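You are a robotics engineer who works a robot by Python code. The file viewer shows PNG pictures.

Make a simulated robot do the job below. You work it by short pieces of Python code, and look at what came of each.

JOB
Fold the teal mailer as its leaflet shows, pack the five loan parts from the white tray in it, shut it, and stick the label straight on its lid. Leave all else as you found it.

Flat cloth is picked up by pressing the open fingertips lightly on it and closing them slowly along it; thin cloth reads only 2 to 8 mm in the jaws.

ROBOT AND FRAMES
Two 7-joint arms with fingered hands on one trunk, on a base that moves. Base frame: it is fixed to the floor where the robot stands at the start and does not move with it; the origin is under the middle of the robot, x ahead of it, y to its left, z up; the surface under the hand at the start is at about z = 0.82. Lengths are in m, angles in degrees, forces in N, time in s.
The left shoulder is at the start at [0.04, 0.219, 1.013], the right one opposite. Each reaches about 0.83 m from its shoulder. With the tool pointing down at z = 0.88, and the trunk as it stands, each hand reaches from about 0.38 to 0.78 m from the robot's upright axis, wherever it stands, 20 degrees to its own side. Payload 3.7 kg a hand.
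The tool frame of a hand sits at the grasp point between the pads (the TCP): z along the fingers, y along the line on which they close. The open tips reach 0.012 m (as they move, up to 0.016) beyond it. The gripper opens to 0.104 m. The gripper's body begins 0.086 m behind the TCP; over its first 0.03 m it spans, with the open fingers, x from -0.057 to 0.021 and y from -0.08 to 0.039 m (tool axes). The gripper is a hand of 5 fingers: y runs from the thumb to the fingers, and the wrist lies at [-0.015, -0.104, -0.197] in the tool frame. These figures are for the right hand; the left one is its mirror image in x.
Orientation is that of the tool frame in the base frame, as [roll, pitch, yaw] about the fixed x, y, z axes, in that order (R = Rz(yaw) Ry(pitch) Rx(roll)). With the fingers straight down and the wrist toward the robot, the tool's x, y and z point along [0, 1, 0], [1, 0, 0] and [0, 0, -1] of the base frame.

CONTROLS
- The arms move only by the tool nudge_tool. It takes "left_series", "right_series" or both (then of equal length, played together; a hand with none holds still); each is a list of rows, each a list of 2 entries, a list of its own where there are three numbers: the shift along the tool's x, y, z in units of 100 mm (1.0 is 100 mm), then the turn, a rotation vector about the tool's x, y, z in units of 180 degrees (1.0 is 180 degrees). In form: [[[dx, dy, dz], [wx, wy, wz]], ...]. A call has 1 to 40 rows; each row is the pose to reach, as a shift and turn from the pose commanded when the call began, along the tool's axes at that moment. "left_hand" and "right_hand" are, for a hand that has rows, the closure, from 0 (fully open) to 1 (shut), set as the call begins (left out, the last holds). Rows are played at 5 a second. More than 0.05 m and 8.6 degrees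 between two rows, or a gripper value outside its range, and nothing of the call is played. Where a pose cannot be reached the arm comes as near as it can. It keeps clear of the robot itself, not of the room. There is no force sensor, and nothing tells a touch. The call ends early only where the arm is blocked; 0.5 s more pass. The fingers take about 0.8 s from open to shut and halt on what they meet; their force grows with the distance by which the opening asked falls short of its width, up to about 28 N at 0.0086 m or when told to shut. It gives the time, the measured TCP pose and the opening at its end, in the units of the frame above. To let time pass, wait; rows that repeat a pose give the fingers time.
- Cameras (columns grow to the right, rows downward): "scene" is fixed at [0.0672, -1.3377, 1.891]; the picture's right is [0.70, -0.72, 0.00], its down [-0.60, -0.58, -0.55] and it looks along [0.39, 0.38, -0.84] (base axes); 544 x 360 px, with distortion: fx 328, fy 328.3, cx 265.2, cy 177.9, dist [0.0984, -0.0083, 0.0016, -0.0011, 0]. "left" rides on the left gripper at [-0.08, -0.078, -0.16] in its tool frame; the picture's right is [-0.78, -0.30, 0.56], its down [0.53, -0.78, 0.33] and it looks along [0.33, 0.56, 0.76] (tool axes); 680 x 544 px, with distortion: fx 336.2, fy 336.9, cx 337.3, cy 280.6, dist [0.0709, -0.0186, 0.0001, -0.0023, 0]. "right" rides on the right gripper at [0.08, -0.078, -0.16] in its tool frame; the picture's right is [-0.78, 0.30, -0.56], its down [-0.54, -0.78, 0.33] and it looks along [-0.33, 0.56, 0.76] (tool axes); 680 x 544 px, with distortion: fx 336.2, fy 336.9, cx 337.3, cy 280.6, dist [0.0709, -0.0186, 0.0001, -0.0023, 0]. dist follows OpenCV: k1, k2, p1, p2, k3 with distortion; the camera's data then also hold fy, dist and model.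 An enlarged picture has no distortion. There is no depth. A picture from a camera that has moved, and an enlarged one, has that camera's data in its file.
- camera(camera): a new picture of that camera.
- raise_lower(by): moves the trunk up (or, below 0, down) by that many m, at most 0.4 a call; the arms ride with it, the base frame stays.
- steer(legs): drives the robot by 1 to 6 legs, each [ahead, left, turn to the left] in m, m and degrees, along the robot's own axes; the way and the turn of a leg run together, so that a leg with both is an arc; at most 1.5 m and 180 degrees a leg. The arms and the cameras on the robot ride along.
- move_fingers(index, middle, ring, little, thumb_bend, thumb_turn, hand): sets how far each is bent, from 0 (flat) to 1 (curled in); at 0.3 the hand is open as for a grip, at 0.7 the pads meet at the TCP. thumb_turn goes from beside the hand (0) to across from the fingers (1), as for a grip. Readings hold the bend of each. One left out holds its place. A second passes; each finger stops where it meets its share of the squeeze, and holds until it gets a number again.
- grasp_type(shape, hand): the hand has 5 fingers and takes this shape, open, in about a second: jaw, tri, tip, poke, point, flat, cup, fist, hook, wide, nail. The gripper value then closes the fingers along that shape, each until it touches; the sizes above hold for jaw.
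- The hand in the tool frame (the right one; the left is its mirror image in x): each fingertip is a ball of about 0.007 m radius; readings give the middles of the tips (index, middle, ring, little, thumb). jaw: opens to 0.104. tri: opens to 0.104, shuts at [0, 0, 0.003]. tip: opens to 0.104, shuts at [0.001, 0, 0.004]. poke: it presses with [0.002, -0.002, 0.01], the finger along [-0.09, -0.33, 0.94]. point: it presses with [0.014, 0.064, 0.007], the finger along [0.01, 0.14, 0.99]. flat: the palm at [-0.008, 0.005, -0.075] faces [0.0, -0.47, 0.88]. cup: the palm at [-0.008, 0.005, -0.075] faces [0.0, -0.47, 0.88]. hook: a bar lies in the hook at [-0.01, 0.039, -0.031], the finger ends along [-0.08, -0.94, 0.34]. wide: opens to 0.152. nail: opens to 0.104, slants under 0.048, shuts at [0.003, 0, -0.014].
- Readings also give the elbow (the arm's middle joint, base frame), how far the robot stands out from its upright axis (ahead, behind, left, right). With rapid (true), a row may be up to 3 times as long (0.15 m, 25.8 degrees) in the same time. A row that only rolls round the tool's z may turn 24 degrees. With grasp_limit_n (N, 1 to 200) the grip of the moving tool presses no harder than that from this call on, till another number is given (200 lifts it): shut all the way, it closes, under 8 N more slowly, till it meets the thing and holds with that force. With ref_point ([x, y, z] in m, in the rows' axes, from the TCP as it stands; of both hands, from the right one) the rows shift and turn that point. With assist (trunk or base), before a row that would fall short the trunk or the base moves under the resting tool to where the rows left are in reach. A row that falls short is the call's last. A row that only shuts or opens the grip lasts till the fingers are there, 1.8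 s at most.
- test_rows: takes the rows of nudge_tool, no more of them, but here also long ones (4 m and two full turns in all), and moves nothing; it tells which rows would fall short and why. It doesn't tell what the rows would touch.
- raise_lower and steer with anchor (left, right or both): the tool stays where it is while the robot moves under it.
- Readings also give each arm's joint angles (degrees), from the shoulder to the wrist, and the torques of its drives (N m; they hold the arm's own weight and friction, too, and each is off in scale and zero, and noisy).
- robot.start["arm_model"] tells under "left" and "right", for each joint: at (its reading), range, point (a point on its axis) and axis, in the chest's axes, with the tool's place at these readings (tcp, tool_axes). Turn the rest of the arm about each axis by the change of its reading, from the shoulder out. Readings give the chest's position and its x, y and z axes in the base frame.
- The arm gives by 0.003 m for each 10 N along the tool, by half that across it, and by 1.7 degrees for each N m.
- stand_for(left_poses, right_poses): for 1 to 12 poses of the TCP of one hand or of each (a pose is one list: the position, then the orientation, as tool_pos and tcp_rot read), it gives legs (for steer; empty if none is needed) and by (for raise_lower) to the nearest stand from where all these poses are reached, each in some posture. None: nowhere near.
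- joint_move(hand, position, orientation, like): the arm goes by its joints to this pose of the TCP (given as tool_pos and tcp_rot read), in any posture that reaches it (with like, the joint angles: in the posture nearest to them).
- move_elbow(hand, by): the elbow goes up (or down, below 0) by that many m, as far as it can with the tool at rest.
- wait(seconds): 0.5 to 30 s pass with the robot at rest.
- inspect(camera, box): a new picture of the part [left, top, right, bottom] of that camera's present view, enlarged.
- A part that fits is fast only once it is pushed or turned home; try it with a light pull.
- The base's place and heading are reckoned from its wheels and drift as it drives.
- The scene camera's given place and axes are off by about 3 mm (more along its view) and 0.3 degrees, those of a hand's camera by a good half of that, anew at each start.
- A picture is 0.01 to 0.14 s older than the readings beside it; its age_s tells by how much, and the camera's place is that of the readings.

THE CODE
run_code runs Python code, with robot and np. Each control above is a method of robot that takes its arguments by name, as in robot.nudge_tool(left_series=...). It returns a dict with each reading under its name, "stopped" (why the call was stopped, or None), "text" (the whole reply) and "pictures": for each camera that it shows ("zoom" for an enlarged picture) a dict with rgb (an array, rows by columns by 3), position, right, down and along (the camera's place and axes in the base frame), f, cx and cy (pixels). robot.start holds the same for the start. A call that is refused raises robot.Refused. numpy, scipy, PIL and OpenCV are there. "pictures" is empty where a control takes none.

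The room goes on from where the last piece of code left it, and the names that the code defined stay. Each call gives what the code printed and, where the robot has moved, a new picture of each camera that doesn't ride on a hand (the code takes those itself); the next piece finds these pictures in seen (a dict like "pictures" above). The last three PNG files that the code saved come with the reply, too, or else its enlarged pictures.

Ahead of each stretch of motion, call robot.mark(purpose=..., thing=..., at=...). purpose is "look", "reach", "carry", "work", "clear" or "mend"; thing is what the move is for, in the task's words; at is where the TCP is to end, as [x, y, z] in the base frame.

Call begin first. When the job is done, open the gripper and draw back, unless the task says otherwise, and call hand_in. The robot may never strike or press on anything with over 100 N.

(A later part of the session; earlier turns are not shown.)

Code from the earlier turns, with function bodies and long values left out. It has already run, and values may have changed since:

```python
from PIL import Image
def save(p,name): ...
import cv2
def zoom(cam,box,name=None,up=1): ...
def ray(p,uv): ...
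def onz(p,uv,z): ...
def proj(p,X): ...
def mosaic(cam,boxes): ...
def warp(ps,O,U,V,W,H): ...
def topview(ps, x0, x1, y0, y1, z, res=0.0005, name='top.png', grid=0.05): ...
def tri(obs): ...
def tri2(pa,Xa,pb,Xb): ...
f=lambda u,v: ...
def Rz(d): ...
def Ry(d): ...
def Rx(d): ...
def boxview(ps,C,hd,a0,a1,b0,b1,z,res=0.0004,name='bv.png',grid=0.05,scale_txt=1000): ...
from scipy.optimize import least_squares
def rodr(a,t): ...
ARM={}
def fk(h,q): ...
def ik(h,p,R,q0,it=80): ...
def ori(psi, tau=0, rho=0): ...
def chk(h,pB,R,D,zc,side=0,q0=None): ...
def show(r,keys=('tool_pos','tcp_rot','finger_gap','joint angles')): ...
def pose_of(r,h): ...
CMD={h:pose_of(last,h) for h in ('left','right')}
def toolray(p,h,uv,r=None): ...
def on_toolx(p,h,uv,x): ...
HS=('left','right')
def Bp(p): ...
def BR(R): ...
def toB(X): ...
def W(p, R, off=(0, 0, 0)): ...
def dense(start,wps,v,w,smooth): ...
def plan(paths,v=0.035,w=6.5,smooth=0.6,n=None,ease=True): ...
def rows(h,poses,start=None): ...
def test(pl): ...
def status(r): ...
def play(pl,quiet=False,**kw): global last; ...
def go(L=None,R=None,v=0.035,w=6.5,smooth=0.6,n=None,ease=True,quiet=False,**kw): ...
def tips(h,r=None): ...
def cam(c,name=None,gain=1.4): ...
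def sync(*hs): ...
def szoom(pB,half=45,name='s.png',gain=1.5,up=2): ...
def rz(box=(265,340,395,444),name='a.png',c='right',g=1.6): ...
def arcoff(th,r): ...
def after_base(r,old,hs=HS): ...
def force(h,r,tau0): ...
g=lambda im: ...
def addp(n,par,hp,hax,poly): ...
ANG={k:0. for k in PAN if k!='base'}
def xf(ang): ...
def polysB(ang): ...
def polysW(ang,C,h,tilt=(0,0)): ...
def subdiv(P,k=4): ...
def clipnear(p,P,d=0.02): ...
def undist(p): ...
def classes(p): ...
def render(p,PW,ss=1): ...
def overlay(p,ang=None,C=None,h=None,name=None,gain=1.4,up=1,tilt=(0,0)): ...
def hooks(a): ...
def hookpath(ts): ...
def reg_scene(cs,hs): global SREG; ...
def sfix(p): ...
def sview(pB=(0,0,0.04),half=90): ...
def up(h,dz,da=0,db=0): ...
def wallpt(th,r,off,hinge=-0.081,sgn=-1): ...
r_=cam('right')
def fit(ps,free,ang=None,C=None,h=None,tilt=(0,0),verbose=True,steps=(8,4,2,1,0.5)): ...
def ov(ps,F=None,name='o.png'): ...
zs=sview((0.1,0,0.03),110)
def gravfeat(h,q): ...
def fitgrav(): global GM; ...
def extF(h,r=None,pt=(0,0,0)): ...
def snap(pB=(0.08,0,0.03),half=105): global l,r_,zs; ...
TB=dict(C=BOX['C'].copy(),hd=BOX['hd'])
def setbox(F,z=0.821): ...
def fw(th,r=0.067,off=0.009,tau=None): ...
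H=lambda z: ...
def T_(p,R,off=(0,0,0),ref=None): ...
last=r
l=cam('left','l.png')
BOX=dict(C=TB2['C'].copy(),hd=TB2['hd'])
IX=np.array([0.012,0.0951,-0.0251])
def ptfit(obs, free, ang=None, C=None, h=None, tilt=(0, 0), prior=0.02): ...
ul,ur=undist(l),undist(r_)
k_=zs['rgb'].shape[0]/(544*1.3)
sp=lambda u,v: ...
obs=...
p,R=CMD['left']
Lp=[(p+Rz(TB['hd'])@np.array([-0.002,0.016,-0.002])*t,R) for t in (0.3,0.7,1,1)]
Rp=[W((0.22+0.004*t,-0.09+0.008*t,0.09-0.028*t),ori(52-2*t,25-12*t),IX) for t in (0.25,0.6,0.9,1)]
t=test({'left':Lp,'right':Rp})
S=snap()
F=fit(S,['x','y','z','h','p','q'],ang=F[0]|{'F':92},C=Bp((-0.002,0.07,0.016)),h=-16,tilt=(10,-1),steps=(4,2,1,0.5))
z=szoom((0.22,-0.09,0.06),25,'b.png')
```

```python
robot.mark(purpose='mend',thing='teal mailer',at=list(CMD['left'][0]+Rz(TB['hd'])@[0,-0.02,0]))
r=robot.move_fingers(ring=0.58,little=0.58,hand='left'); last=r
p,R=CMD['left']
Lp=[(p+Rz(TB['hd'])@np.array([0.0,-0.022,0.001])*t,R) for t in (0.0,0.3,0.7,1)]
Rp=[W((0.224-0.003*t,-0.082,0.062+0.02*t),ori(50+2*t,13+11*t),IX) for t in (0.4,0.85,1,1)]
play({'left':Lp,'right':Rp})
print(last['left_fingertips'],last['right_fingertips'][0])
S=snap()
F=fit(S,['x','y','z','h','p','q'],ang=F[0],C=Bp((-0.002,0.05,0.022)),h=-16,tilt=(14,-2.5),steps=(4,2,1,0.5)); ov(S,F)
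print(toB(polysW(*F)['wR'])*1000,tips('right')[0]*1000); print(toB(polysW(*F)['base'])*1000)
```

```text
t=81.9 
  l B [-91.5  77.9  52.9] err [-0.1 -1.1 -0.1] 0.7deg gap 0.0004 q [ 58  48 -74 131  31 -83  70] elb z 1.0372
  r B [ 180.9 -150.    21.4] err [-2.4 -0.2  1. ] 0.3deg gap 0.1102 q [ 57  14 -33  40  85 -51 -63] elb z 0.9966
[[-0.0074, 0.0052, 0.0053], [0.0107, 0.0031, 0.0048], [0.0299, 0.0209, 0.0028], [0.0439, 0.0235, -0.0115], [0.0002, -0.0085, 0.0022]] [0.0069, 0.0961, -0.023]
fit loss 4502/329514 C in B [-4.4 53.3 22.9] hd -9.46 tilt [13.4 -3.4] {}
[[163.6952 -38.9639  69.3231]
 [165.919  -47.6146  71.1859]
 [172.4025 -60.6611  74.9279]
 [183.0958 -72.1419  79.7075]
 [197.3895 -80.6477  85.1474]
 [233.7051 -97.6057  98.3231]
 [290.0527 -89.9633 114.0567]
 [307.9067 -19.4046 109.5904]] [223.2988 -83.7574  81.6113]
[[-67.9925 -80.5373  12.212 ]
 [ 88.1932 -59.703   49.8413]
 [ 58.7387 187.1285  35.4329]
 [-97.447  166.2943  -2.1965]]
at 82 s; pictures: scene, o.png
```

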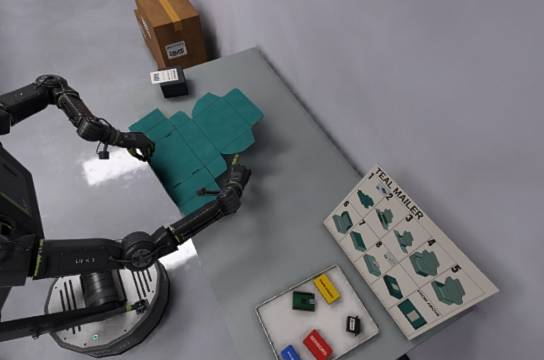

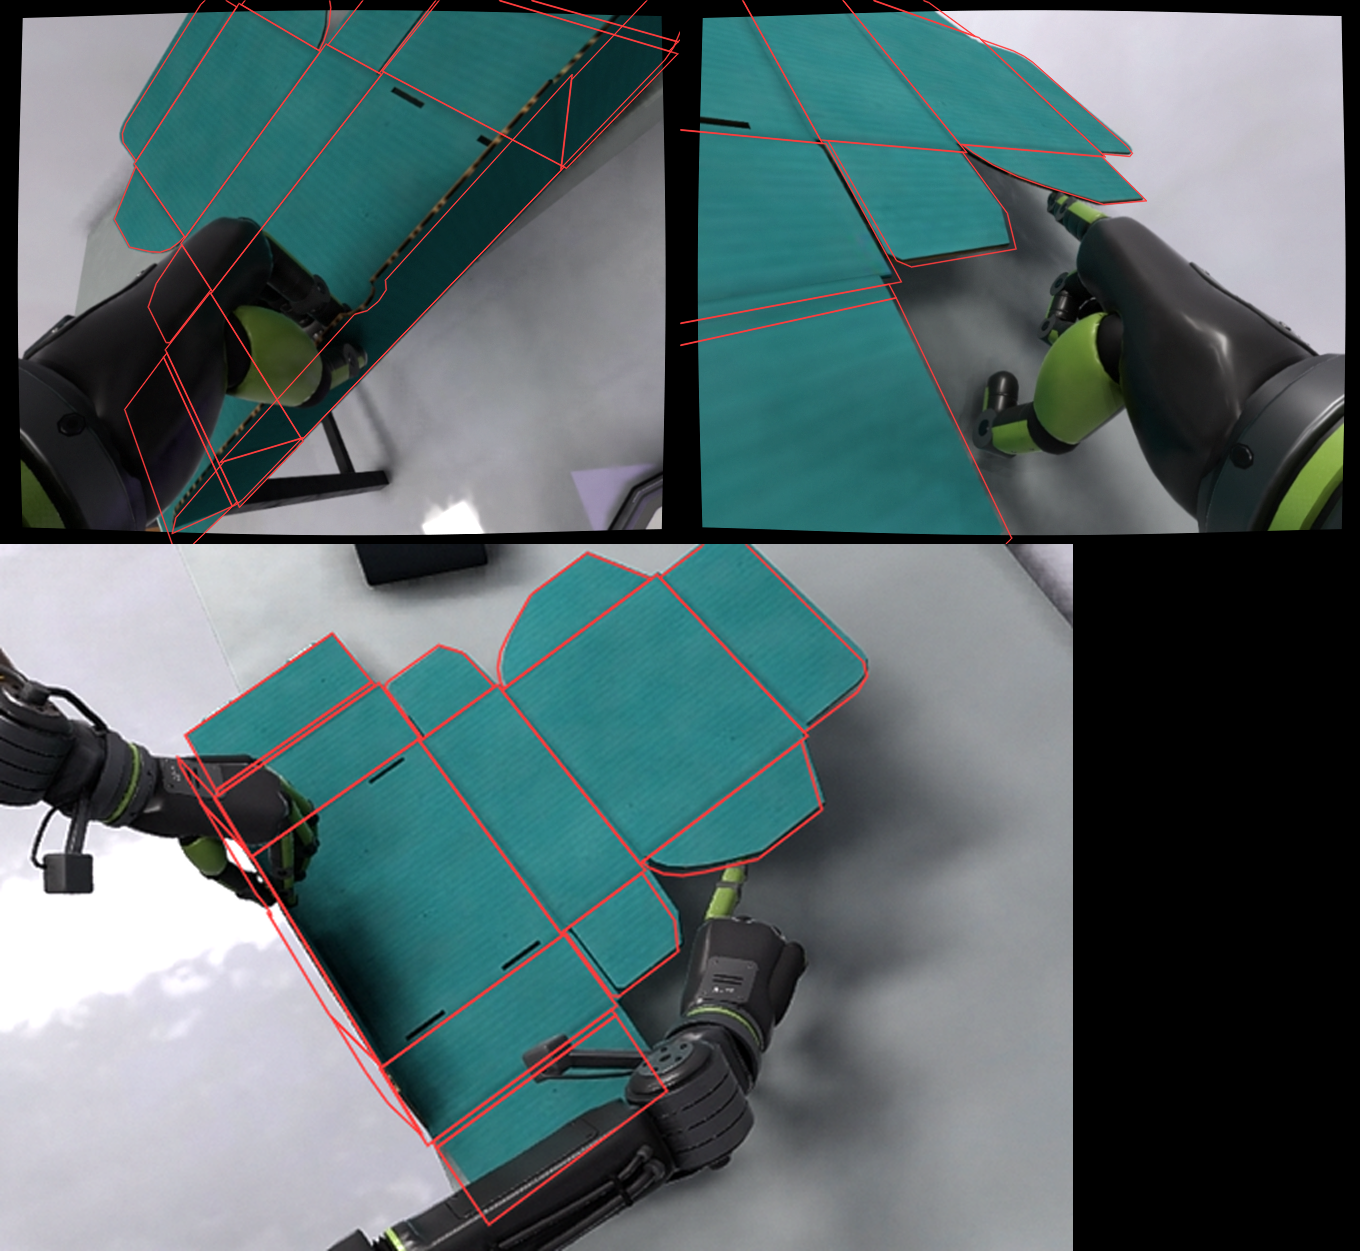

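```python
Fh=F; BOX=dict(C=np.array([F[1][0],F[1][1],0.821]),hd=F[2])
p,R=CMD['left']
Lp=[(p+Rz(BOX['hd'])@[-0.008,0,0.062],R),W((-0.06,0.045,0.125),ori(-45)),W((-0.015,0.045,0.115),ori(-78)),W((-0.012,0.045,0.06),ori(-83))]
pl=plan({'left':Lp},w=7.5,smooth=0.6); pl['left']=[CMD['left']]*3+pl['left']; print(test(pl)[:100])
robot.mark(purpose='reach',thing='base of the mailer',at=list(Lp[-1][0]))
play(pl,left_hand=0.0,grasp_limit_n=200)
S=snap()
F=fit(S,['x','y','z','h','p','q'],ang=F[0]|{'F':86,'K':5,'lid':2},C=Bp((0,0,0.014)),h=BOX['hd'],tilt=(11,-1),steps=(4,2,1,0.5)); ov(S,F)
print(toB(polysW(*F)['wR'])*1000,tips('right')[0]*1000); print(toB(polysW(*F)['base'])*1000,tips('left')*1000)
```

```text
every row is in reach
left fingertips at the last pose, as now bent (base frame): [[0.364, -0.493, 0
t=86.9 
  l B [-11.   43.6  60. ] err [ 1.  -1.4  0. ] 0.7deg gap 0.1014 q [ 65  47 -67  94  95 -63 -36] elb z 1.0569
  r B [ 156.9 -225.9   21.7] err [-2.2  0.2  1.3] 0.3deg gap 0.1116 q [ 57  14 -33  40  85 -51 -62] elb z 0.9934
fit loss 8790/266536 C in B [-23.1  13.2   1.7] hd -4.96 tilt [-4.5 -0.8] {}
[[ 146.2964  -87.6471   -1.3361]
 [ 148.4587  -96.4332   -0.162 ]
 [ 154.9758 -109.8467    1.8014]
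 [ 165.8999 -121.91      3.8359]
 [ 180.6217 -131.1789    5.7351]
 [ 218.1064 -150.0651   10.0025]
 [ 276.8614 -145.3372   12.5521]
 [ 296.6693  -75.5469    5.1891]] [ 203.8244 -162.759    82.2782]
[[ -93.6065 -117.1616   10.8525]
 [  67.3912 -104.4901   -1.9215]
 [  47.5749  143.6945   -5.4847]
 [-113.4228  131.0231    7.2893]] [[-10.5776 -15.5481  58.507 ]
 [  6.9227 -14.4972  57.1499]
 [ 24.281  -11.4812  61.3693]
 [ 38.3744  -5.7623  79.3471]
 [-18.2869 102.1517  56.8787]]
at 87 s; pictures: scene, o.png
```

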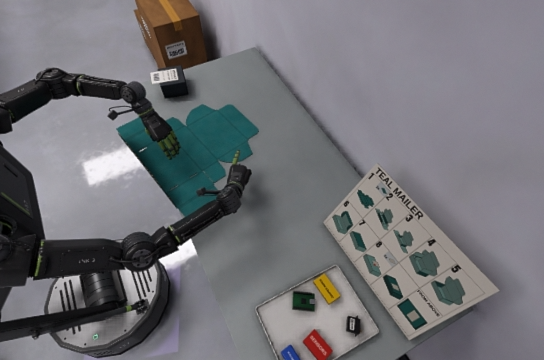

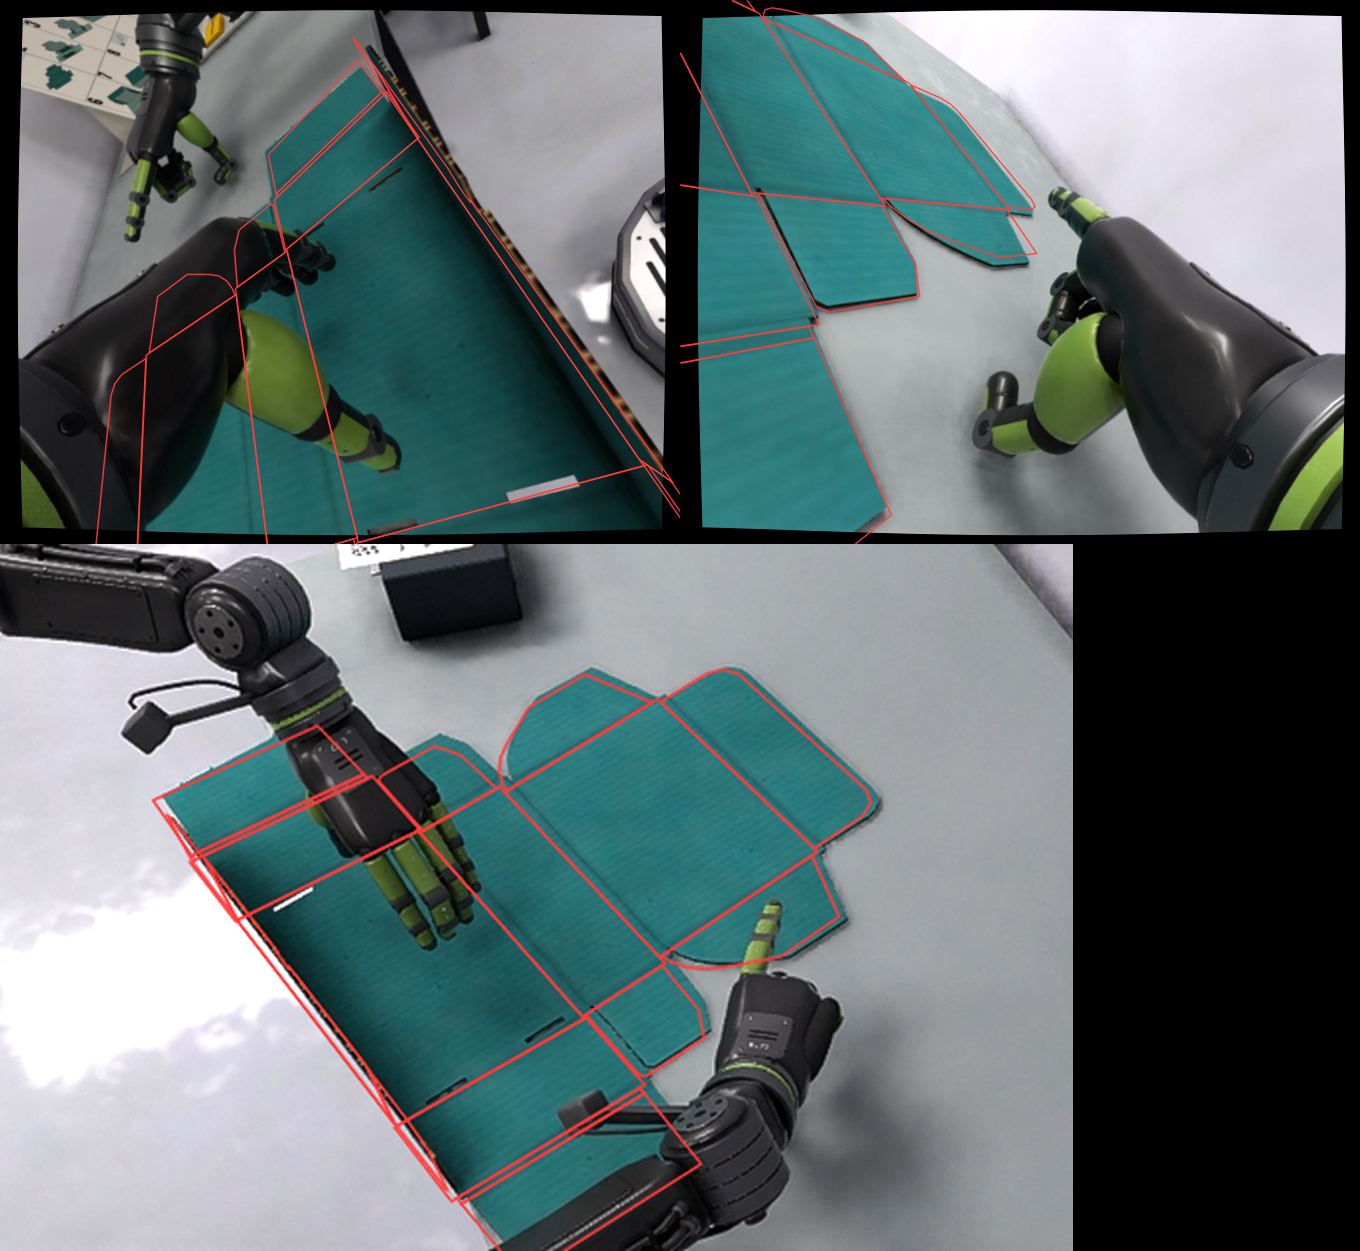

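```python
F=fit(S,['x','y','h'],ang={k:0. for k in ANG}|{'F':86},C=Bp((-0.02,0.013,0)),h=-5); setbox(F)
def toT(X): return (np.array(X)-TB['C'])@Rz(TB['hd'])
print('box in TB',toT(BOX['C']),BOX['hd']-TB['hd'])
robot.mark(purpose='mend',thing='lid of the mailer',at=list(CMD['right'][0]))
r=robot.grasp_type(shape='flat',hand='right'); last=r; print(r['right_fingertips'],r['right_bend'])
MCP=np.array([[0.012,0.028,-0.07],[-0.009,0.03,-0.073],[-0.028,0.027,-0.073],[-0.046,0.02,-0.076]]); FL=[0.082,0.086,0.083,0.07]
def twolink(A,B,l1,l2,back):
    d=np.linalg.norm(B-A); e=(B-A)/d
    if d>=l1+l2: return A+e*d*l1/(l1+l2)
    x=(l1*l1-l2*l2+d*d)/(2*d); n=back(e); n=n-e*(n@e); n/=np.linalg.norm(n); return A+e*x+n*np.sqrt(max(l1*l1-x*x,0))
def hand_spheres(h,ft):
    m=np.array([1,1,1]) if h=='right' else np.array([-1,1,1]); ft=np.array(ft)*m; o=[];nm=[]
    def seg(A,B,r1,r2,n,k):
        for t in np.linspace(0,1,n): o.append([*(np.array(A)+(np.array(B)-np.array(A))*t),r1+(r2-r1)*t]); nm.append(k)
    seg((-0.015,-0.104,-0.197),(-0.015,-0.071,-0.153),0.048,0.04,3,'wrist')
    for x in (-0.038,-0.016,0.005): seg((x*0.8-0.003,-0.045,-0.122),(x,0.016,-0.08),0.022,0.015,5,'palm')
    seg((0.086,-0.086,-0.17),(0.086,-0.086,-0.17),0.02,0.02,1,'cam'); seg((0.03,-0.085,-0.17),(0.07,-0.086,-0.17),0.008,0.008,3,'rod')
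    for i,k in enumerate(('index','middle','ring','little')):
        P=twolink(MCP[i],ft[i],FL[i]*0.5,FL[i]*0.5,lambda e:np.array([0,e[2],-e[1]]))
        seg(MCP[i],P,0.0095,0.009,4,k); seg(P,ft[i],0.0085,0.007,5,k)
    tb=np.array([0.003,-0.025,-0.088]); P=twolink(tb,ft[4],0.069,0.029,lambda e:np.array([0,-e[2],e[1]]))
    seg(tb+(P-tb)*0.15,tb+(P-tb)*0.5,0.018,0.016,3,'thenar'); seg(tb+(P-tb)*0.7,P,0.011,0.01,3,'thumb'); seg(P,ft[4],0.009,0.008,4,'thumb')
    o=np.array(o); o[:,:3]*=m; return o,nm
def polydist(P,X):
    n=np.cross(P-P.mean(0),np.roll(P,-1,0)-P.mean(0)).sum(0); n/=np.linalg.norm(n)
    Q=np.roll(P,-1,0);E=Q-P; D=X[:,None]-P[None]
    t=np.clip((D*E).sum(2)/(E*E).sum(1),0,1); de=np.linalg.norm(D-t[...,None]*E,axis=2).min(1)
    hgt=(X-P[0])@n; u=E[0]/np.linalg.norm(E[0]); v=np.cross(n,u)
    from matplotlib.path import Path
    ins=Path(np.c_[P@u,P@v]).contains_points(np.c_[X@u,X@v]); return np.where(ins,np.abs(hgt),de)
try: import matplotlib; print('mpl ok')
except Exception as e:
    print(e)
    def polydist(P,X):
        n=np.cross(P-P.mean(0),np.roll(P,-1,0)-P.mean(0)).sum(0); n/=np.linalg.norm(n)
        Q=np.roll(P,-1,0);E=Q-P; D=X[:,None]-P[None]
        t=np.clip((D*E).sum(2)/(E*E).sum(1),0,1); de=np.linalg.norm(D-t[...,None]*E,axis=2).min(1)
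        hgt=(X-P[0])@n; u=E[0]/np.linalg.norm(E[0]); v=np.cross(n,u); c=np.c_[P@u,P@v].astype('float32')
        ins=np.array([cv2.pointPolygonTest(c,(float(a),float(b)),False)>=0 for a,b in zip(X@u,X@v)]); return np.where(ins,np.abs(hgt),de)
def clear(poses,F=None,ft=None,thr=0.008,ret=False):
    F=F or (ANG,BOX['C'],BOX['hd'],(0,0)); PW=polysW(*F); out={};SP={}
    for h,(p,R) in poses.items():
        s,nm=hand_spheres(h,(ft or {}).get(h,last[h+'_fingertips'])); X=p+s[:,:3]@R.T; SP[h]=(X,s[:,3],nm)
        ds={n:polydist(P,X)-s[:,3]-0.001 for n,P in PW.items()}
        T=toT(X); ds['table']=np.hypot(np.maximum(-0.057-T[:,0],0),np.maximum(T[:,2],0))-s[:,3]
        ds['disp']=np.linalg.norm(np.maximum(np.abs(T-[0.135,0.40,0.05])-[0.06,0.06,0.055],0),axis=1)-s[:,3]
        for n,d in ds.items():
            for i in np.where(d<thr)[0]: k=h[0]+'.'+nm[i]+'/'+n; out[k]=min(out.get(k,1),d[i])
    if len(SP)==2:
        (A,ra,na),(B,rb_,nb)=SP['left'],SP['right']; d=np.linalg.norm(A[:,None]-B[None],axis=2)-ra[:,None]-rb_[None]
        i,j=np.unravel_index(d.argmin(),d.shape)
        if d[i,j]<thr+0.01: out['L.'+na[i]+'/R.'+nb[j]]=d[i,j]
    return out if ret else ' '.join('%s:%d'%(k,round(v*1000)) for k,v in out.items())
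def draw_hands(p,name,poses=None,up=2):
    im=overlay(p,up=up); p=undist(p)
    for h in HS:
        P,R=(poses or {}).get(h,pose_of(last,h)); s,nm=hand_spheres(h,last[h+'_fingertips']); X=P+s[:,:3]@R.T
        for x,rr in zip(X,s[:,3]):
            z=(x-p['position'])@p['along']
            if z>0.05: u,v=proj(p,x)[0]*up; cv2.circle(im,(int(u),int(v)),int(rr*p['f']/z*up),(255,255,0),1)
    Image.fromarray(im).save(name)
S=snap((0.08,-0.1,0.08),90); draw_hands(zs,'a.png'); draw_hands(l,'b.png')
```

```text
fit loss 4930/266536 C in B [-19.1  16.9   0. ] hd -6.22 tilt [0 0] {}
box in TB [-0.0255  0.0075  0.    ] 10.83574384184815
[[0.0121, 0.0969, -0.0245], [-0.0104, 0.0995, -0.0139], [-0.0334, 0.0927, -0.0185], [-0.0555, 0.0694, -0.03], [0.0466, 0.0532, -0.0456]] [0.0, 0.04, 0.04, 0.12, 0.73, 0.23]
No module named 'matplotlib'
at 88 s; pictures: scene, a.png, b.png
```

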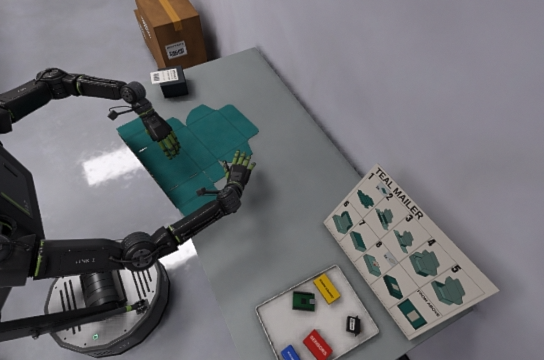

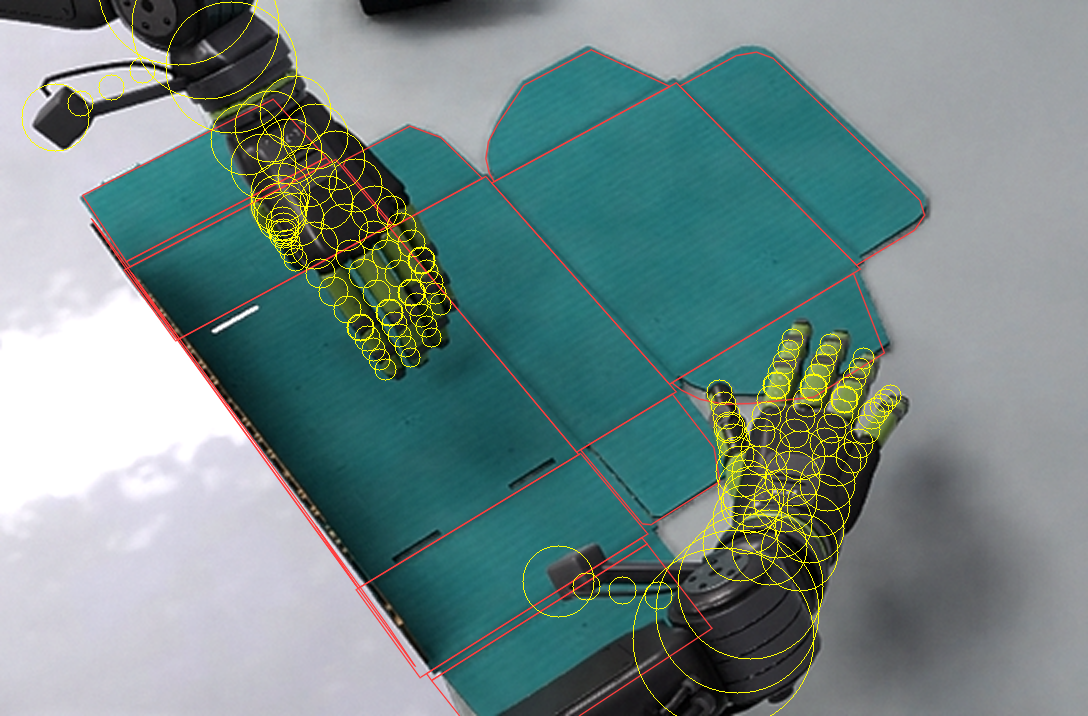

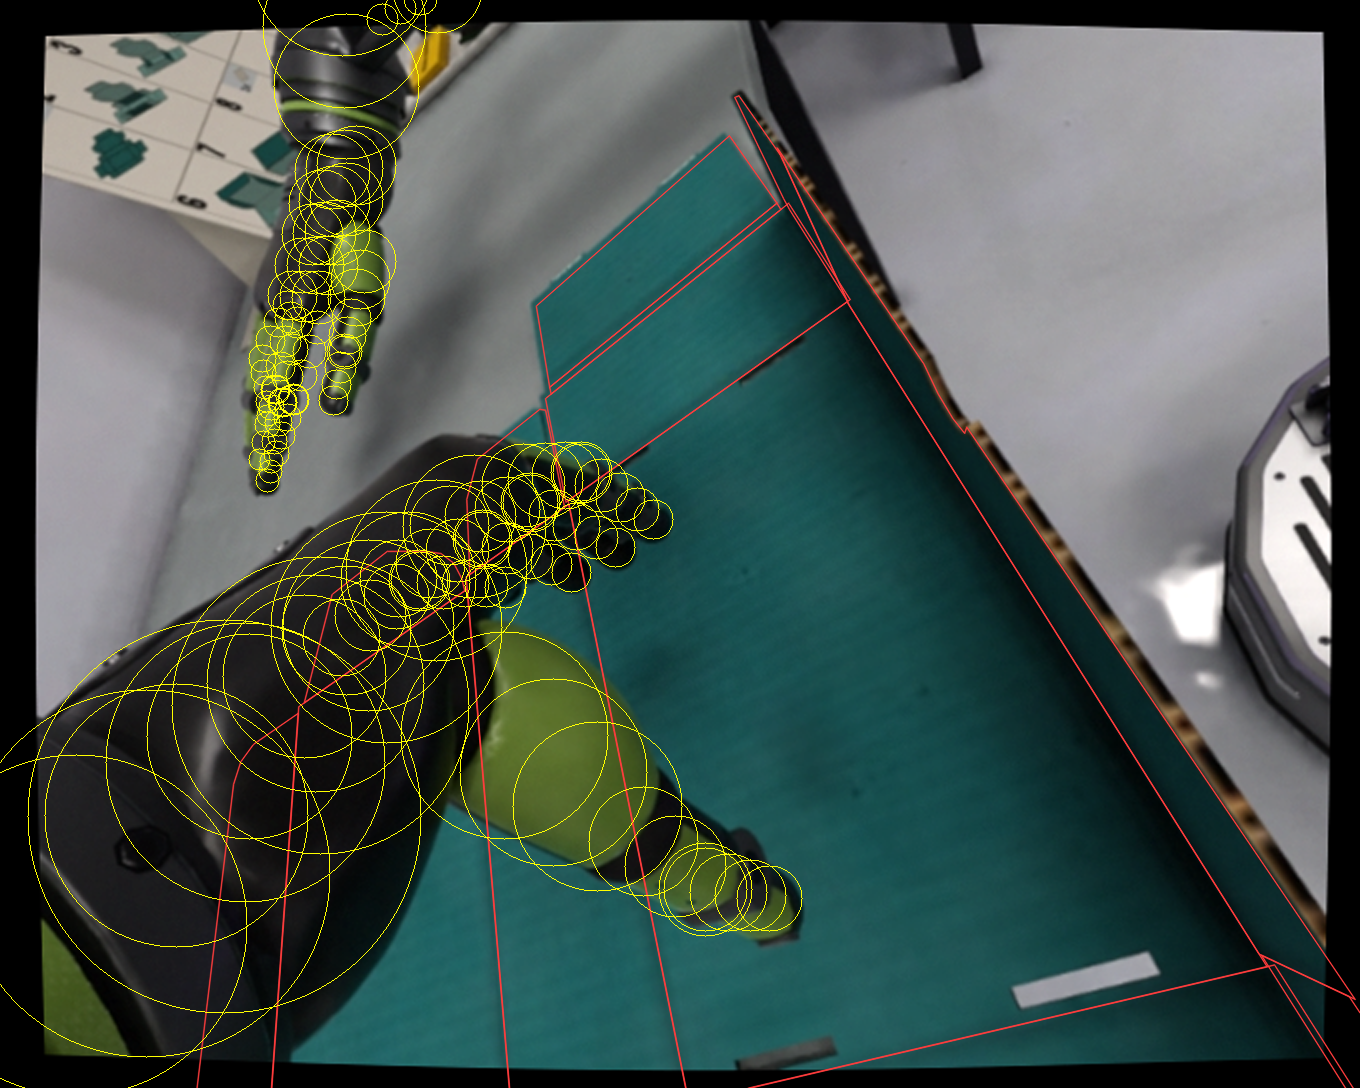

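```python
def ikT(h,pose,stand,q0=None):
    # stand=(a,b,z,heading rel TB)
    Rc=Rz(TB['hd']+stand[3]); c=TB['C']+Rz(TB['hd'])@[stand[0],stand[1],0]; c[2]=stand[2]
    q,e,P=ik(h,Rc.T@(pose[0]-c),Rc.T@pose[1],last[h+'_joint angles'] if q0 is None else q0,60)
    A=ARM[h];mg=np.minimum(q-A['rng'][:,0],A['rng'][:,1]-q).min()
    return 'err %.3f mg %3.0f q %s elbz %.2f wrist %s'%(e,mg,np.round(q).astype(int),P[3][2]+stand[2],np.round(P[5]+[0,0,stand[2]],2))
FLAT=np.array(last['right_fingertips']); MID=FLAT[1].copy()
TB3=dict(C=TB['C']+Rz(TB['hd'])@[0,-0.04,0],hd=TB['hd'])
Bsave=dict(BOX); BOX=dict(TB3)
def onpanel(ang,n,ab,off):
    T=xf(ang)[n]; return T[0]@np.array([ab[0],ab[1],-off])+T[1]
flat0={k:0. for k in ANG}|{'F':86}
Fl=(flat0|{'F':75,'K':3},Bp((0,0,0.075)),BOX['hd'],(-11,0))
for tau in (10,14,18,22):
    ps=W((0.25,-0.135,0.009),ori(72,tau),MID); print(tau,clear({'right':ps},(flat0|{'F':72,'K':3},Bp((0,0,0.115)),BOX['hd'],(-17,0)),thr=0.012))
for st in ((-0.41,-0.103,1.15,0),(-0.41,-0.06,1.15,0),(-0.43,-0.06,1.11,8)):
    print(st)
    print(' slip',ikT('right',W((0.25,-0.135,0.009),ori(72,16),MID),st))
    print(' pinch',ikT('left',W((-0.11,-0.045,0.05),ori(10,3)),st)); print(' pinch up',ikT('left',W((-0.085,-0.045,0.19),ori(0,3)),st))
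    print(' hold',ikT('left',W((-0.012,0.045,0.01),ori(-83)),st)); print(' hold2',ikT('left',W((0.0,0.215,0.01),ori(-75)),st))
    for K in (30,60,90,119):
        a=flat0|{'K':K,'lid':18,'wR':12}; p=onpanel(a,'wR',(0.25,-0.14),0.009)
        print(' K',K,np.round(p,3),ikT('right',W(p,Ry(-(K+18)*0.6)@ori(80,25),MID),st))
BOX=Bsave
```

```text
10 r.index/wR:7 r.middle/wR:3 r.ring/wR:4 r.little/wR:4 r.index/table:12 r.middle/table:2 r.ring/table:5
14 r.index/wR:11 r.middle/wR:8 r.ring/wR:7 r.little/wR:8 r.index/table:12 r.middle/table:2 r.ring/table:5 r.little/table:10
18 r.middle/wR:12 r.ring/wR:11 r.little/wR:11 r.index/table:11 r.middle/table:2 r.ring/table:4 r.little/table:8
22 r.index/table:11 r.middle/table:2 r.ring/table:4 r.little/table:6 r.thenar/table:12
(-0.41, -0.103, 1.15, 0)
 slip err 0.000 mg  35 q [ 55  18 -31  37  87 -71 -81] elbz 0.99 wrist [ 0.59 -0.31  0.95]
 pinch err 0.000 mg   9 q [  93    5 -114  135   51 -104  144] elbz 1.16 wrist [0.18 0.01 1.06]
 pinch up err 0.000 mg   7 q [ 121   16 -101  137   75  -87  123] elbz 1.31 wrist [0.21 0.03 1.2 ]
 hold err 0.000 mg  34 q [ 52  48 -65 110  84 -61 -31] elbz 1.02 wrist [0.4  0.21 1.03]
 hold2 err 0.000 mg  41 q [ 38  67 -47 103 100 -63 -54] elbz 1.05 wrist [0.4  0.38 1.03]
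 K 30 [ 0.212 -0.141  0.105] err 0.000 mg  44 q [  43   23  -16   59   94  -71 -103] elbz 0.95 wrist [ 0.55 -0.34  0.98]
 K 60 [ 0.142 -0.141  0.157] err 0.000 mg  50 q [  28   27   -8   88   94  -65 -106] elbz 0.91 wrist [ 0.47 -0.34  1.  ]
 K 90 [ 0.056 -0.141  0.167] err 0.000 mg  37 q [   9   24    4  107   96  -63 -121] elbz 0.87 wrist [ 0.38 -0.34  0.98]
 K 119 [-0.021 -0.141  0.134] err 0.000 mg  24 q [  -5   11   16  113  101  -71 -148] elbz 0.84 wrist [ 0.3  -0.34  0.93]
(-0.41, -0.06, 1.15, 0)
 slip err 0.000 mg  28 q [ 57  20 -27  30  87 -75 -87] elbz 1.00 wrist [ 0.59 -0.35  0.95]
 pinch err 0.000 mg  12 q [  94   -3 -112  128   56 -103  144] elbz 1.17 wrist [ 0.18 -0.03  1.06]
 pinch up err 0.000 mg  14 q [ 122    7 -101  130   77  -87  124] elbz 1.31 wrist [ 0.21 -0.01  1.2 ]
 hold err 0.000 mg  34 q [ 54  42 -68 110  79 -61 -25] elbz 1.01 wrist [0.4  0.17 1.03]
 hold2 err 0.000 mg  37 q [ 42  64 -53 107  95 -60 -46] elbz 1.04 wrist [0.4  0.34 1.03]
 K 30 [ 0.212 -0.141  0.105] err 0.000 mg  40 q [  45   25  -14   54   96  -75 -107] elbz 0.96 wrist [ 0.55 -0.38  0.98]
 K 60 [ 0.142 -0.141  0.157] err 0.000 mg  45 q [  28   29   -3   84   97  -70 -109] elbz 0.91 wrist [ 0.47 -0.38  1.  ]
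 K 90 [ 0.056 -0.141  0.167] err 0.000 mg  41 q [  10   24   11  103   99  -70 -123] elbz 0.87 wrist [ 0.38 -0.38  0.98]
 K 119 [-0.021 -0.141  0.134] err 0.000 mg  23 q [  -4   12   23  110  104  -78 -149] elbz 0.84 wrist [ 0.3  -0.38  0.93]
(-0.43, -0.06, 1.11, 8)
 slip err 0.000 mg  39 q [ 52  33 -26  44  92 -76 -78] elbz 0.96 wrist [ 0.55 -0.43  0.95]
 pinch err 0.000 mg  17 q [ 102   -6 -107  123   60  -96  134] elbz 1.17 wrist [ 0.2  -0.06  1.06]
 pinch up err 0.000 mg  23 q [123   5 -95 121  79 -84 110] elbz 1.28 wrist [ 0.23 -0.04  1.2 ]
 hold err 0.000 mg  44 q [ 64  30 -71 100  86 -66 -29] elbz 0.99 wrist [0.44 0.11 1.03]
 hold2 err 0.000 mg  46 q [ 58  50 -60  97  96 -69 -46] elbz 1.00 wrist [0.46 0.28 1.03]
 K 30 [ 0.212 -0.141  0.105] err 0.000 mg  39 q [  41   35   -8   62   97  -76 -100] elbz 0.93 wrist [ 0.51 -0.46  0.98]
 K 60 [ 0.142 -0.141  0.157] err 0.000 mg  45 q [  24   36    6   89   98  -70 -103] elbz 0.89 wrist [ 0.43 -0.44  1.  ]
 K 90 [ 0.056 -0.141  0.167] err 0.000 mg  36 q [   7   29   21  108  100  -70 -116] elbz 0.84 wrist [ 0.34 -0.43  0.98]
 K 119 [-0.021 -0.141  0.134] err 0.000 mg  28 q [  -5   14   33  116  105  -77 -141] elbz 0.81 wrist [ 0.27 -0.42  0.93]
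at 88 s; pictures: none, as the robot has not moved
```

```python
sync()
Lp=[up('left',0.05),W((-0.05,0.01,0.12),ori(-45)),W((-0.085,-0.015,0.115),ori(-2,0)),W((-0.085,-0.015,0.045),ori(-2,0))]
Rp=[up('right',0.005,-0.02,-0.06),T_((0.135,-0.345,0.04),ori(64,20),MID)]
pl=plan({'left':Lp,'right':Rp},w=7.5,smooth=0.7); print(test(pl)[:100])
robot.mark(purpose='mend',thing='front wall of the mailer',at=list(Lp[-1][0]))
r=robot.grasp_type(shape='tri',hand='left'); last=r; print(r['left_fingertips'],r['right_fingertips'])
for a,b in zip(pl['left'],pl['right']): print(clear({'left':a,'right':b}),end=' | ')
```

```text
every row is in reach
left fingertips at the last pose, as now bent (base frame): [[0.33, -0.533, 0.
[[-0.0077, 0.0592, 0.003], [0.0085, 0.06, 0.0042], [0.026, -0.0075, -0.0502], [0.0367, -0.009, -0.0567], [-0.0004, -0.059, 0.0024]] [[0.0129, 0.0956, -0.0251], [-0.0117, 0.1055, -0.019], [-0.0326, 0.0971, -0.0237], [-0.0539, 0.0735, -0.032], [0.0412, 0.0559, -0.047]]
 |  |  |  |  |  |  |  |  |  |  |  |  |  |  | l.ring/F:4 |
at 89 s; pictures: scene
```

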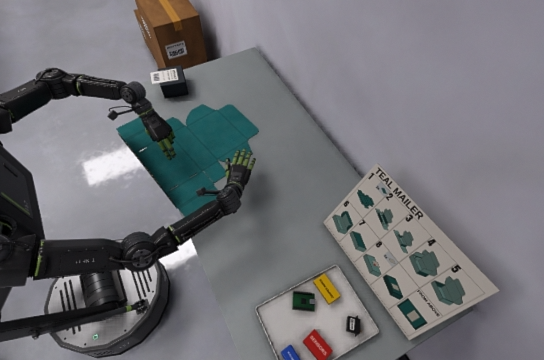

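```python
FLAT=np.array(last['right_fingertips']); MID=FLAT[1].copy()
Lp[-1]=W((-0.085,-0.015,0.053),ori(-2,0))
Rp=[up('right',0.005,-0.02,-0.06),T_((0.135,-0.345,0.04),ori(64,20),MID)]
go(L=Lp,R=Rp,w=7.5,smooth=0.7,left_hand=0.15)
S=snap(); Fl_=fit([l],['x','y','h'],steps=(2,1,0.5)); ov(S,Fl_); print(tips('left')*1000)
```

```text
t=93.5 
  l B [-85.6 -13.5  52.6] err [-0.6  1.5 -0.4] 0.6deg gap 0.0893 q [  64   34  -80  128   32 -103   93] elb z 1.0339
  r B [  27.8 -443.6  -13.9] err [ 1.4 -0.   0. ] 0.3deg gap 0.096 q [ 53  32 -23  33  96 -79 -89] elb z 0.999
fit loss 1115/108781 C in B [1.6 0.2 0. ] hd -5.83 tilt [0 0] {}
[[ -35.3069  -23.1825   48.7782]
 [ -34.5441   -6.5012   48.5323]
 [ -91.4605   11.785   107.0954]
 [ -91.8641   23.9739  114.2911]
 [-137.1114  -11.2249   49.3876]]
at 94 s; pictures: scene, o.png
```

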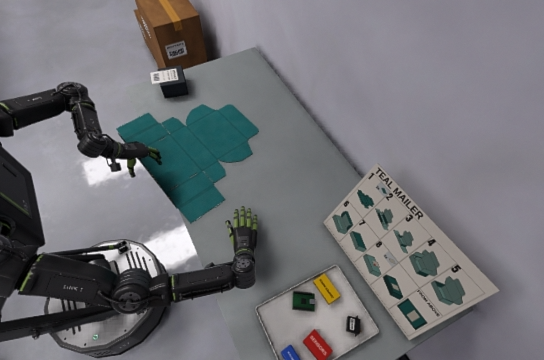

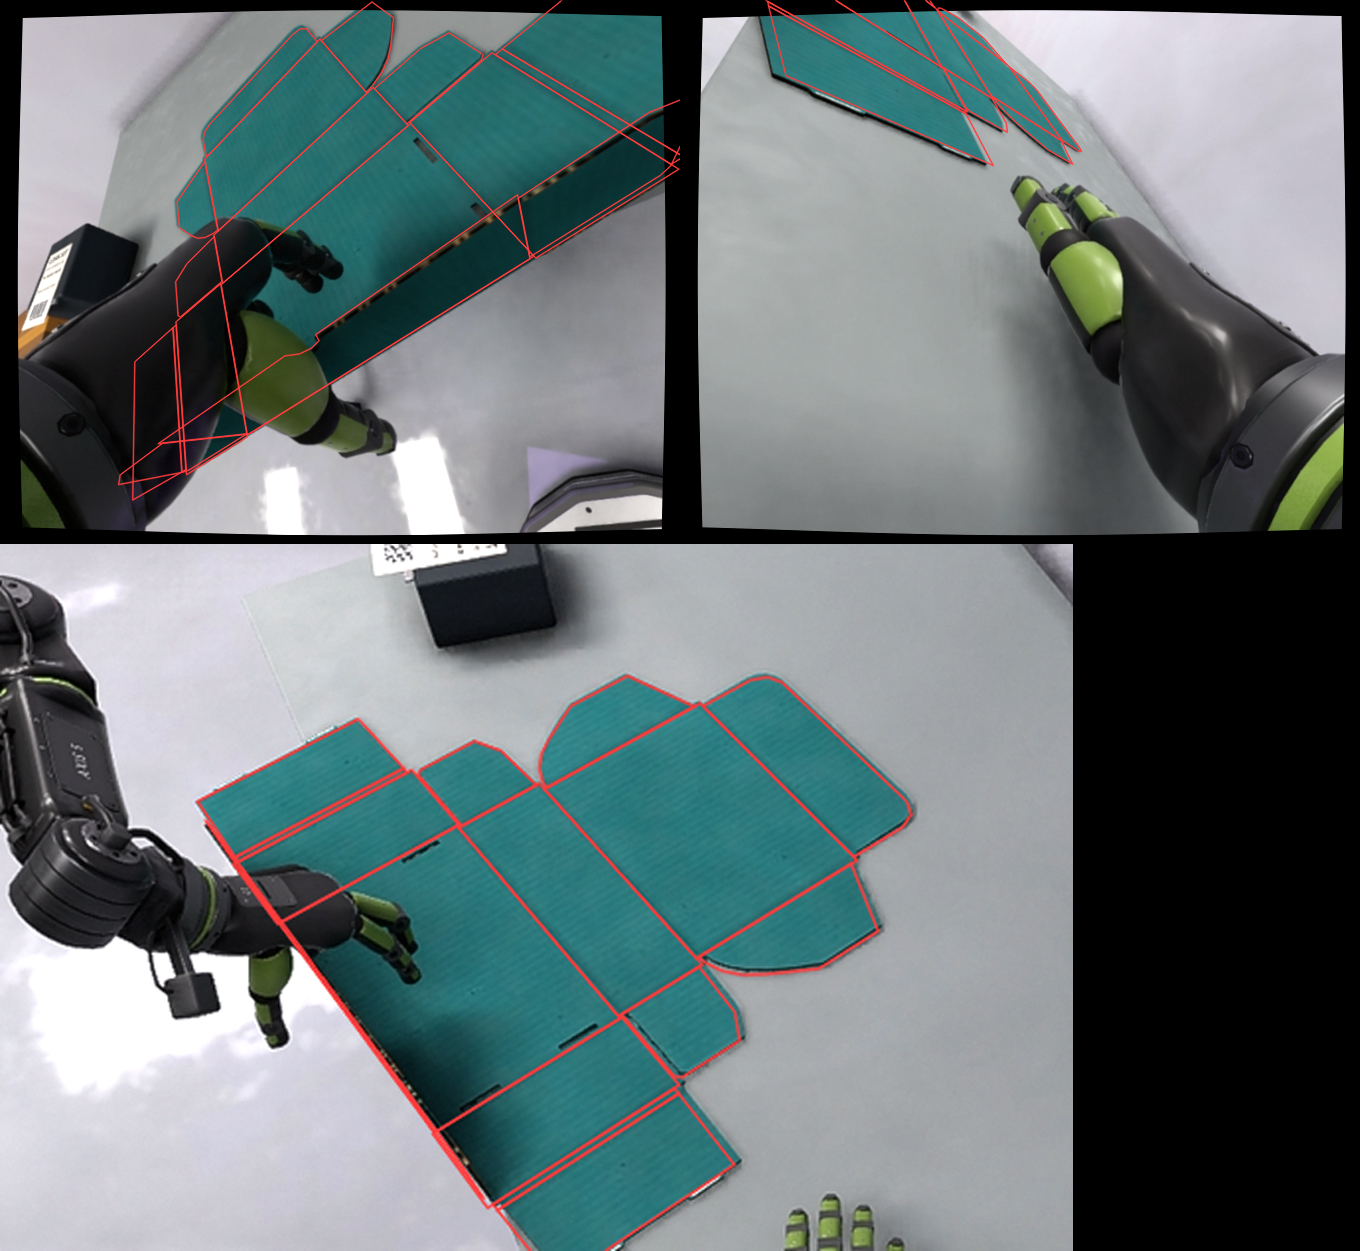

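```python
def hold(h,n=1): return [CMD[h]]*n
play({'left':hold('left')},left_hand=1.0); print(last['left_fingertips'])
sync('left')
Lup=T_((-0.072,-0.015,0.178),ori(-9,-3),ref=TB3)
pl=plan({'left':[up('left',0.035),Lup]},v=0.028,w=3.5); t=test(pl); print(t[:300]); assert t.startswith('every')
robot.mark(purpose='carry',thing='teal mailer',at=list(Lup[0]))
play(pl); BOX=dict(C=TB3['C'].copy(),hd=TB3['hd'])
S=snap(); print(last['left_fingertips'])
F=fit(S,['x','y','z','h','p','q','K','lid'],ang=flat0|{'F':75,'K':2},C=Bp((0,0,0.10)),h=-15,tilt=(-16,0),steps=(4,2,1,0.5)); ov(S,F)
print(toB(polysW(*F)['wR'])*1000)
```

```text
t=97.4 
  l B [-85.5 -13.5  52.5] err [-0.5  1.5 -0.5] 0.6deg gap 0.0 q [  64   34  -80  128   32 -103   93] elb z 1.0339
  r B [  27.9 -443.6  -13.9] err [ 1.5 -0.   0. ] 0.3deg gap 0.096 q [ 53  32 -23  33  96 -79 -89] elb z 0.999
[[-0.0084, 0.0049, 0.0033], [0.0074, 0.003, 0.0038], [0.0252, -0.0065, -0.0601], [0.0358, -0.0084, -0.0663], [0.0001, -0.0071, 0.0026]]
every row is in reach
left fingertips at the last pose, as now bent (base frame): [[0.296, -0.568, 0.997], [0.302, -0.554, 0.996], [0.304, -0.535, 1.061], [0.308, -0.524, 1.066], [0.289, -0.556, 0.998]]
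t=99.6 
  l B [-57.8 -51.8 178.7] err [-0.4  0.9  0.7] 0.7deg gap 0.0 q [  78   30  -66  120   55 -101   70] elb z 1.1034
  r B [  27.9 -443.7  -14. ] err [ 1.5 -0.1 -0.1] 0.3deg gap 0.096 q [ 53  32 -23  33  96 -79 -89] elb z 1.0013
[[-0.0086, 0.005, 0.0037], [0.0074, 0.003, 0.0038], [0.025, -0.0045, -0.0662], [0.0363, -0.0045, -0.0712], [-0.0007, -0.0075, 0.0016]]
fit loss 6929/146285 C in B [ 0.5 -3.8 97.2] hd -17.85 tilt [-15.8   0. ] {'K': 2.0, 'lid': -0.4}
[[ 154.8071 -119.9279   56.8546]
 [ 156.1354 -128.947    56.4788]
 [ 161.2704 -143.019    55.1138]
 [ 170.78   -156.151    52.6404]
 [ 184.2007 -166.8365   49.183 ]
 [ 218.7807 -189.3141   40.2958]
 [ 275.9555 -190.1003   25.7553]
 [ 301.1358 -121.9401   19.6407]]
at 100 s; pictures: scene, o.png
```

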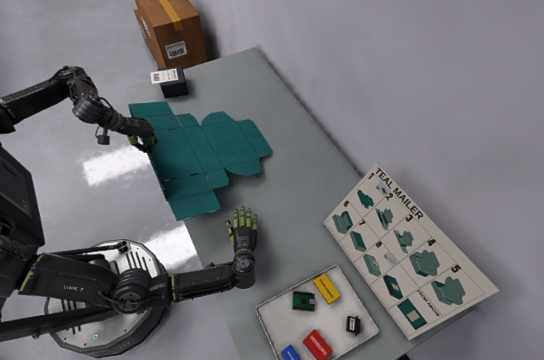

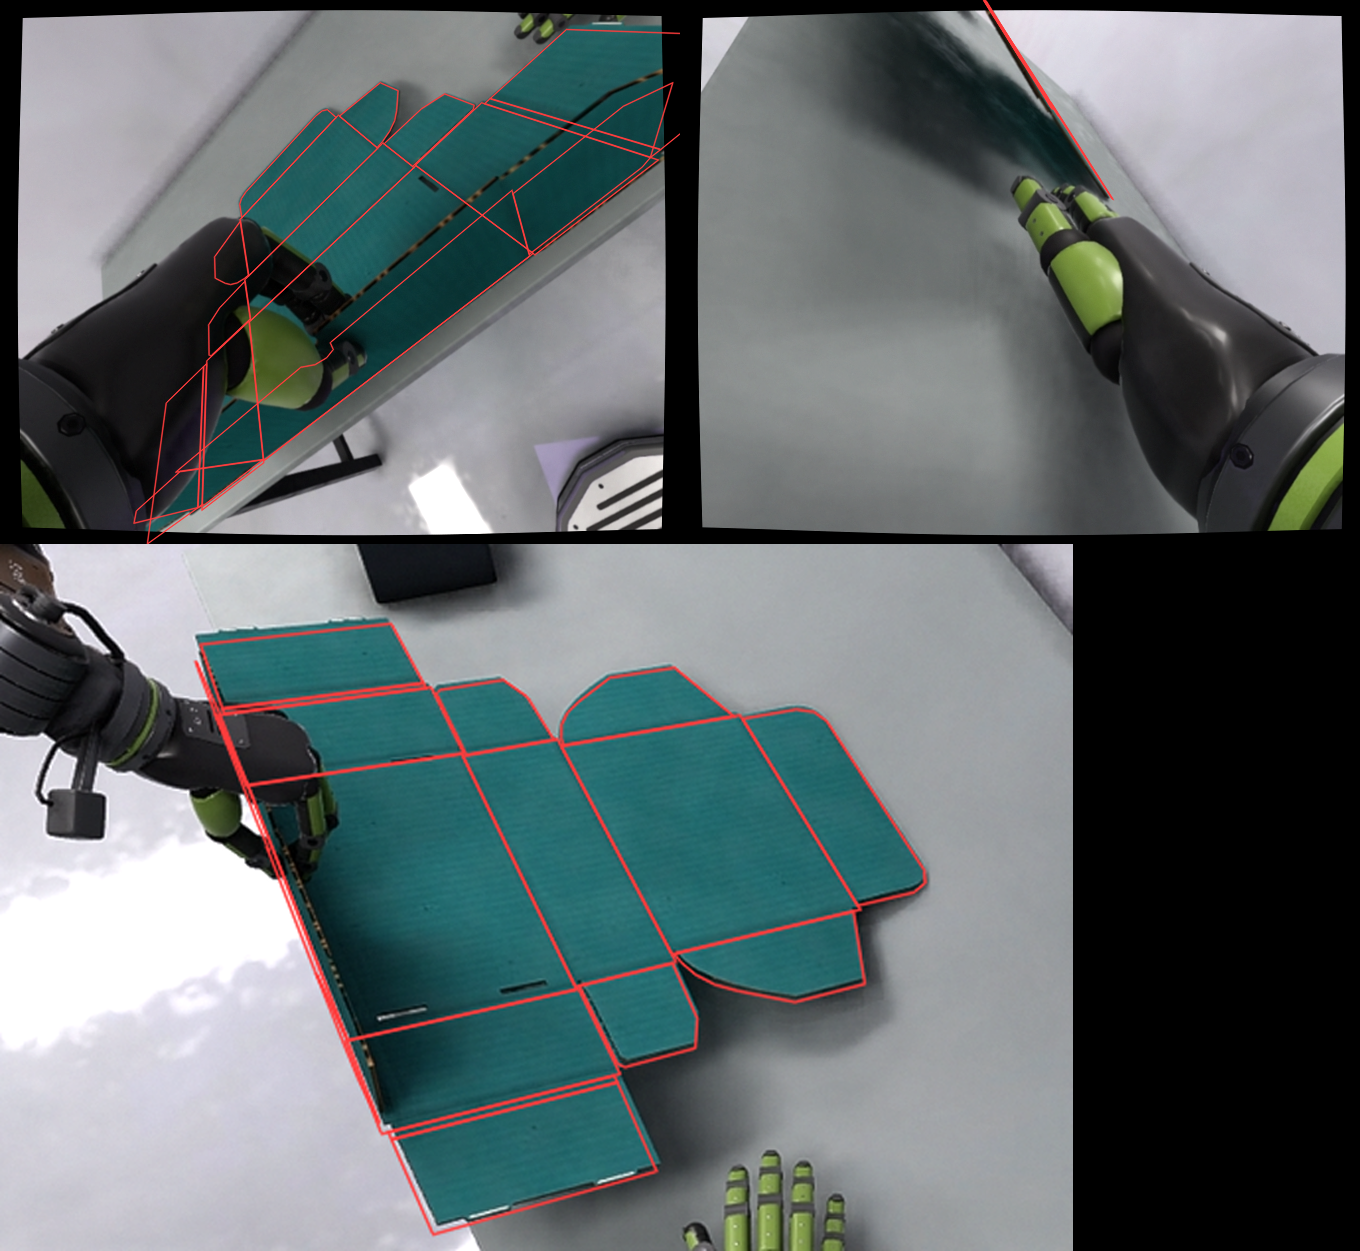

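```python
old=last['robot x, y, heading']
robot.mark(purpose='reach',thing='lid of the mailer',at=list(CMD['right'][0]+Rz(TB['hd'])@[0.11,0.07,0]))
r=robot.steer(legs=[[0.09,0.003,5.0]],anchor='left'); last=r; after_base(r,old,('right',)); status(r); print(r['robot x, y, heading'],toT([*r['robot x, y, heading'][:2],0]))
sync()
S=snap()
F=fit(S,['x','y','z','h','p','q','K','lid'],ang=F[0]|{'F':86},C=F[1],h=F[2],tilt=F[3],steps=(2,1,0.5)); ov(S,F)
print(toB(polysW(*F)['wR'])*1000,tips('right')*1000)
```

```text
t=102.2 
  l B [-74.7 -14.1 178.1] err [-2.7  0.9  0.1] 0.5deg gap 0.0 q [  79   22  -68  133   58 -109   83] elb z 1.104
  r B [ 199.3 -324.8  -14.1] err [-0.   4.3 -0.2] 0.5deg gap 0.096 q [ 53  32 -23  33  96 -79 -89] elb z 0.9989
[-0.0568, -0.5, -12.5] [-0.4279 -0.1004 -0.821 ]
fit loss 8616/154896 C in B [ 0.2 -7.4 95.5] hd -18.23 tilt [-15.7   0.4] {'K': 0.6, 'lid': 1.0}
[[ 153.1643 -124.6046   52.99  ]
 [ 154.419  -133.6322   52.5681]
 [ 159.4411 -147.7385   51.1389]
 [ 168.8483 -160.935    48.6178]
 [ 182.1893 -171.7121   45.1361]
 [ 216.6054 -194.4261   36.2141]
 [ 273.8094 -195.6059   21.8157]
 [ 299.5677 -127.6239   16.1399]] [[ 215.8341 -244.3821   42.4441]
 [ 242.2672 -242.0717   41.2906]
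 [ 259.0565 -258.7268   41.7276]
 [ 270.1184 -289.6633   41.4052]
 [ 175.1174 -275.913    49.3649]]
at 102 s; pictures: scene, o.png
```

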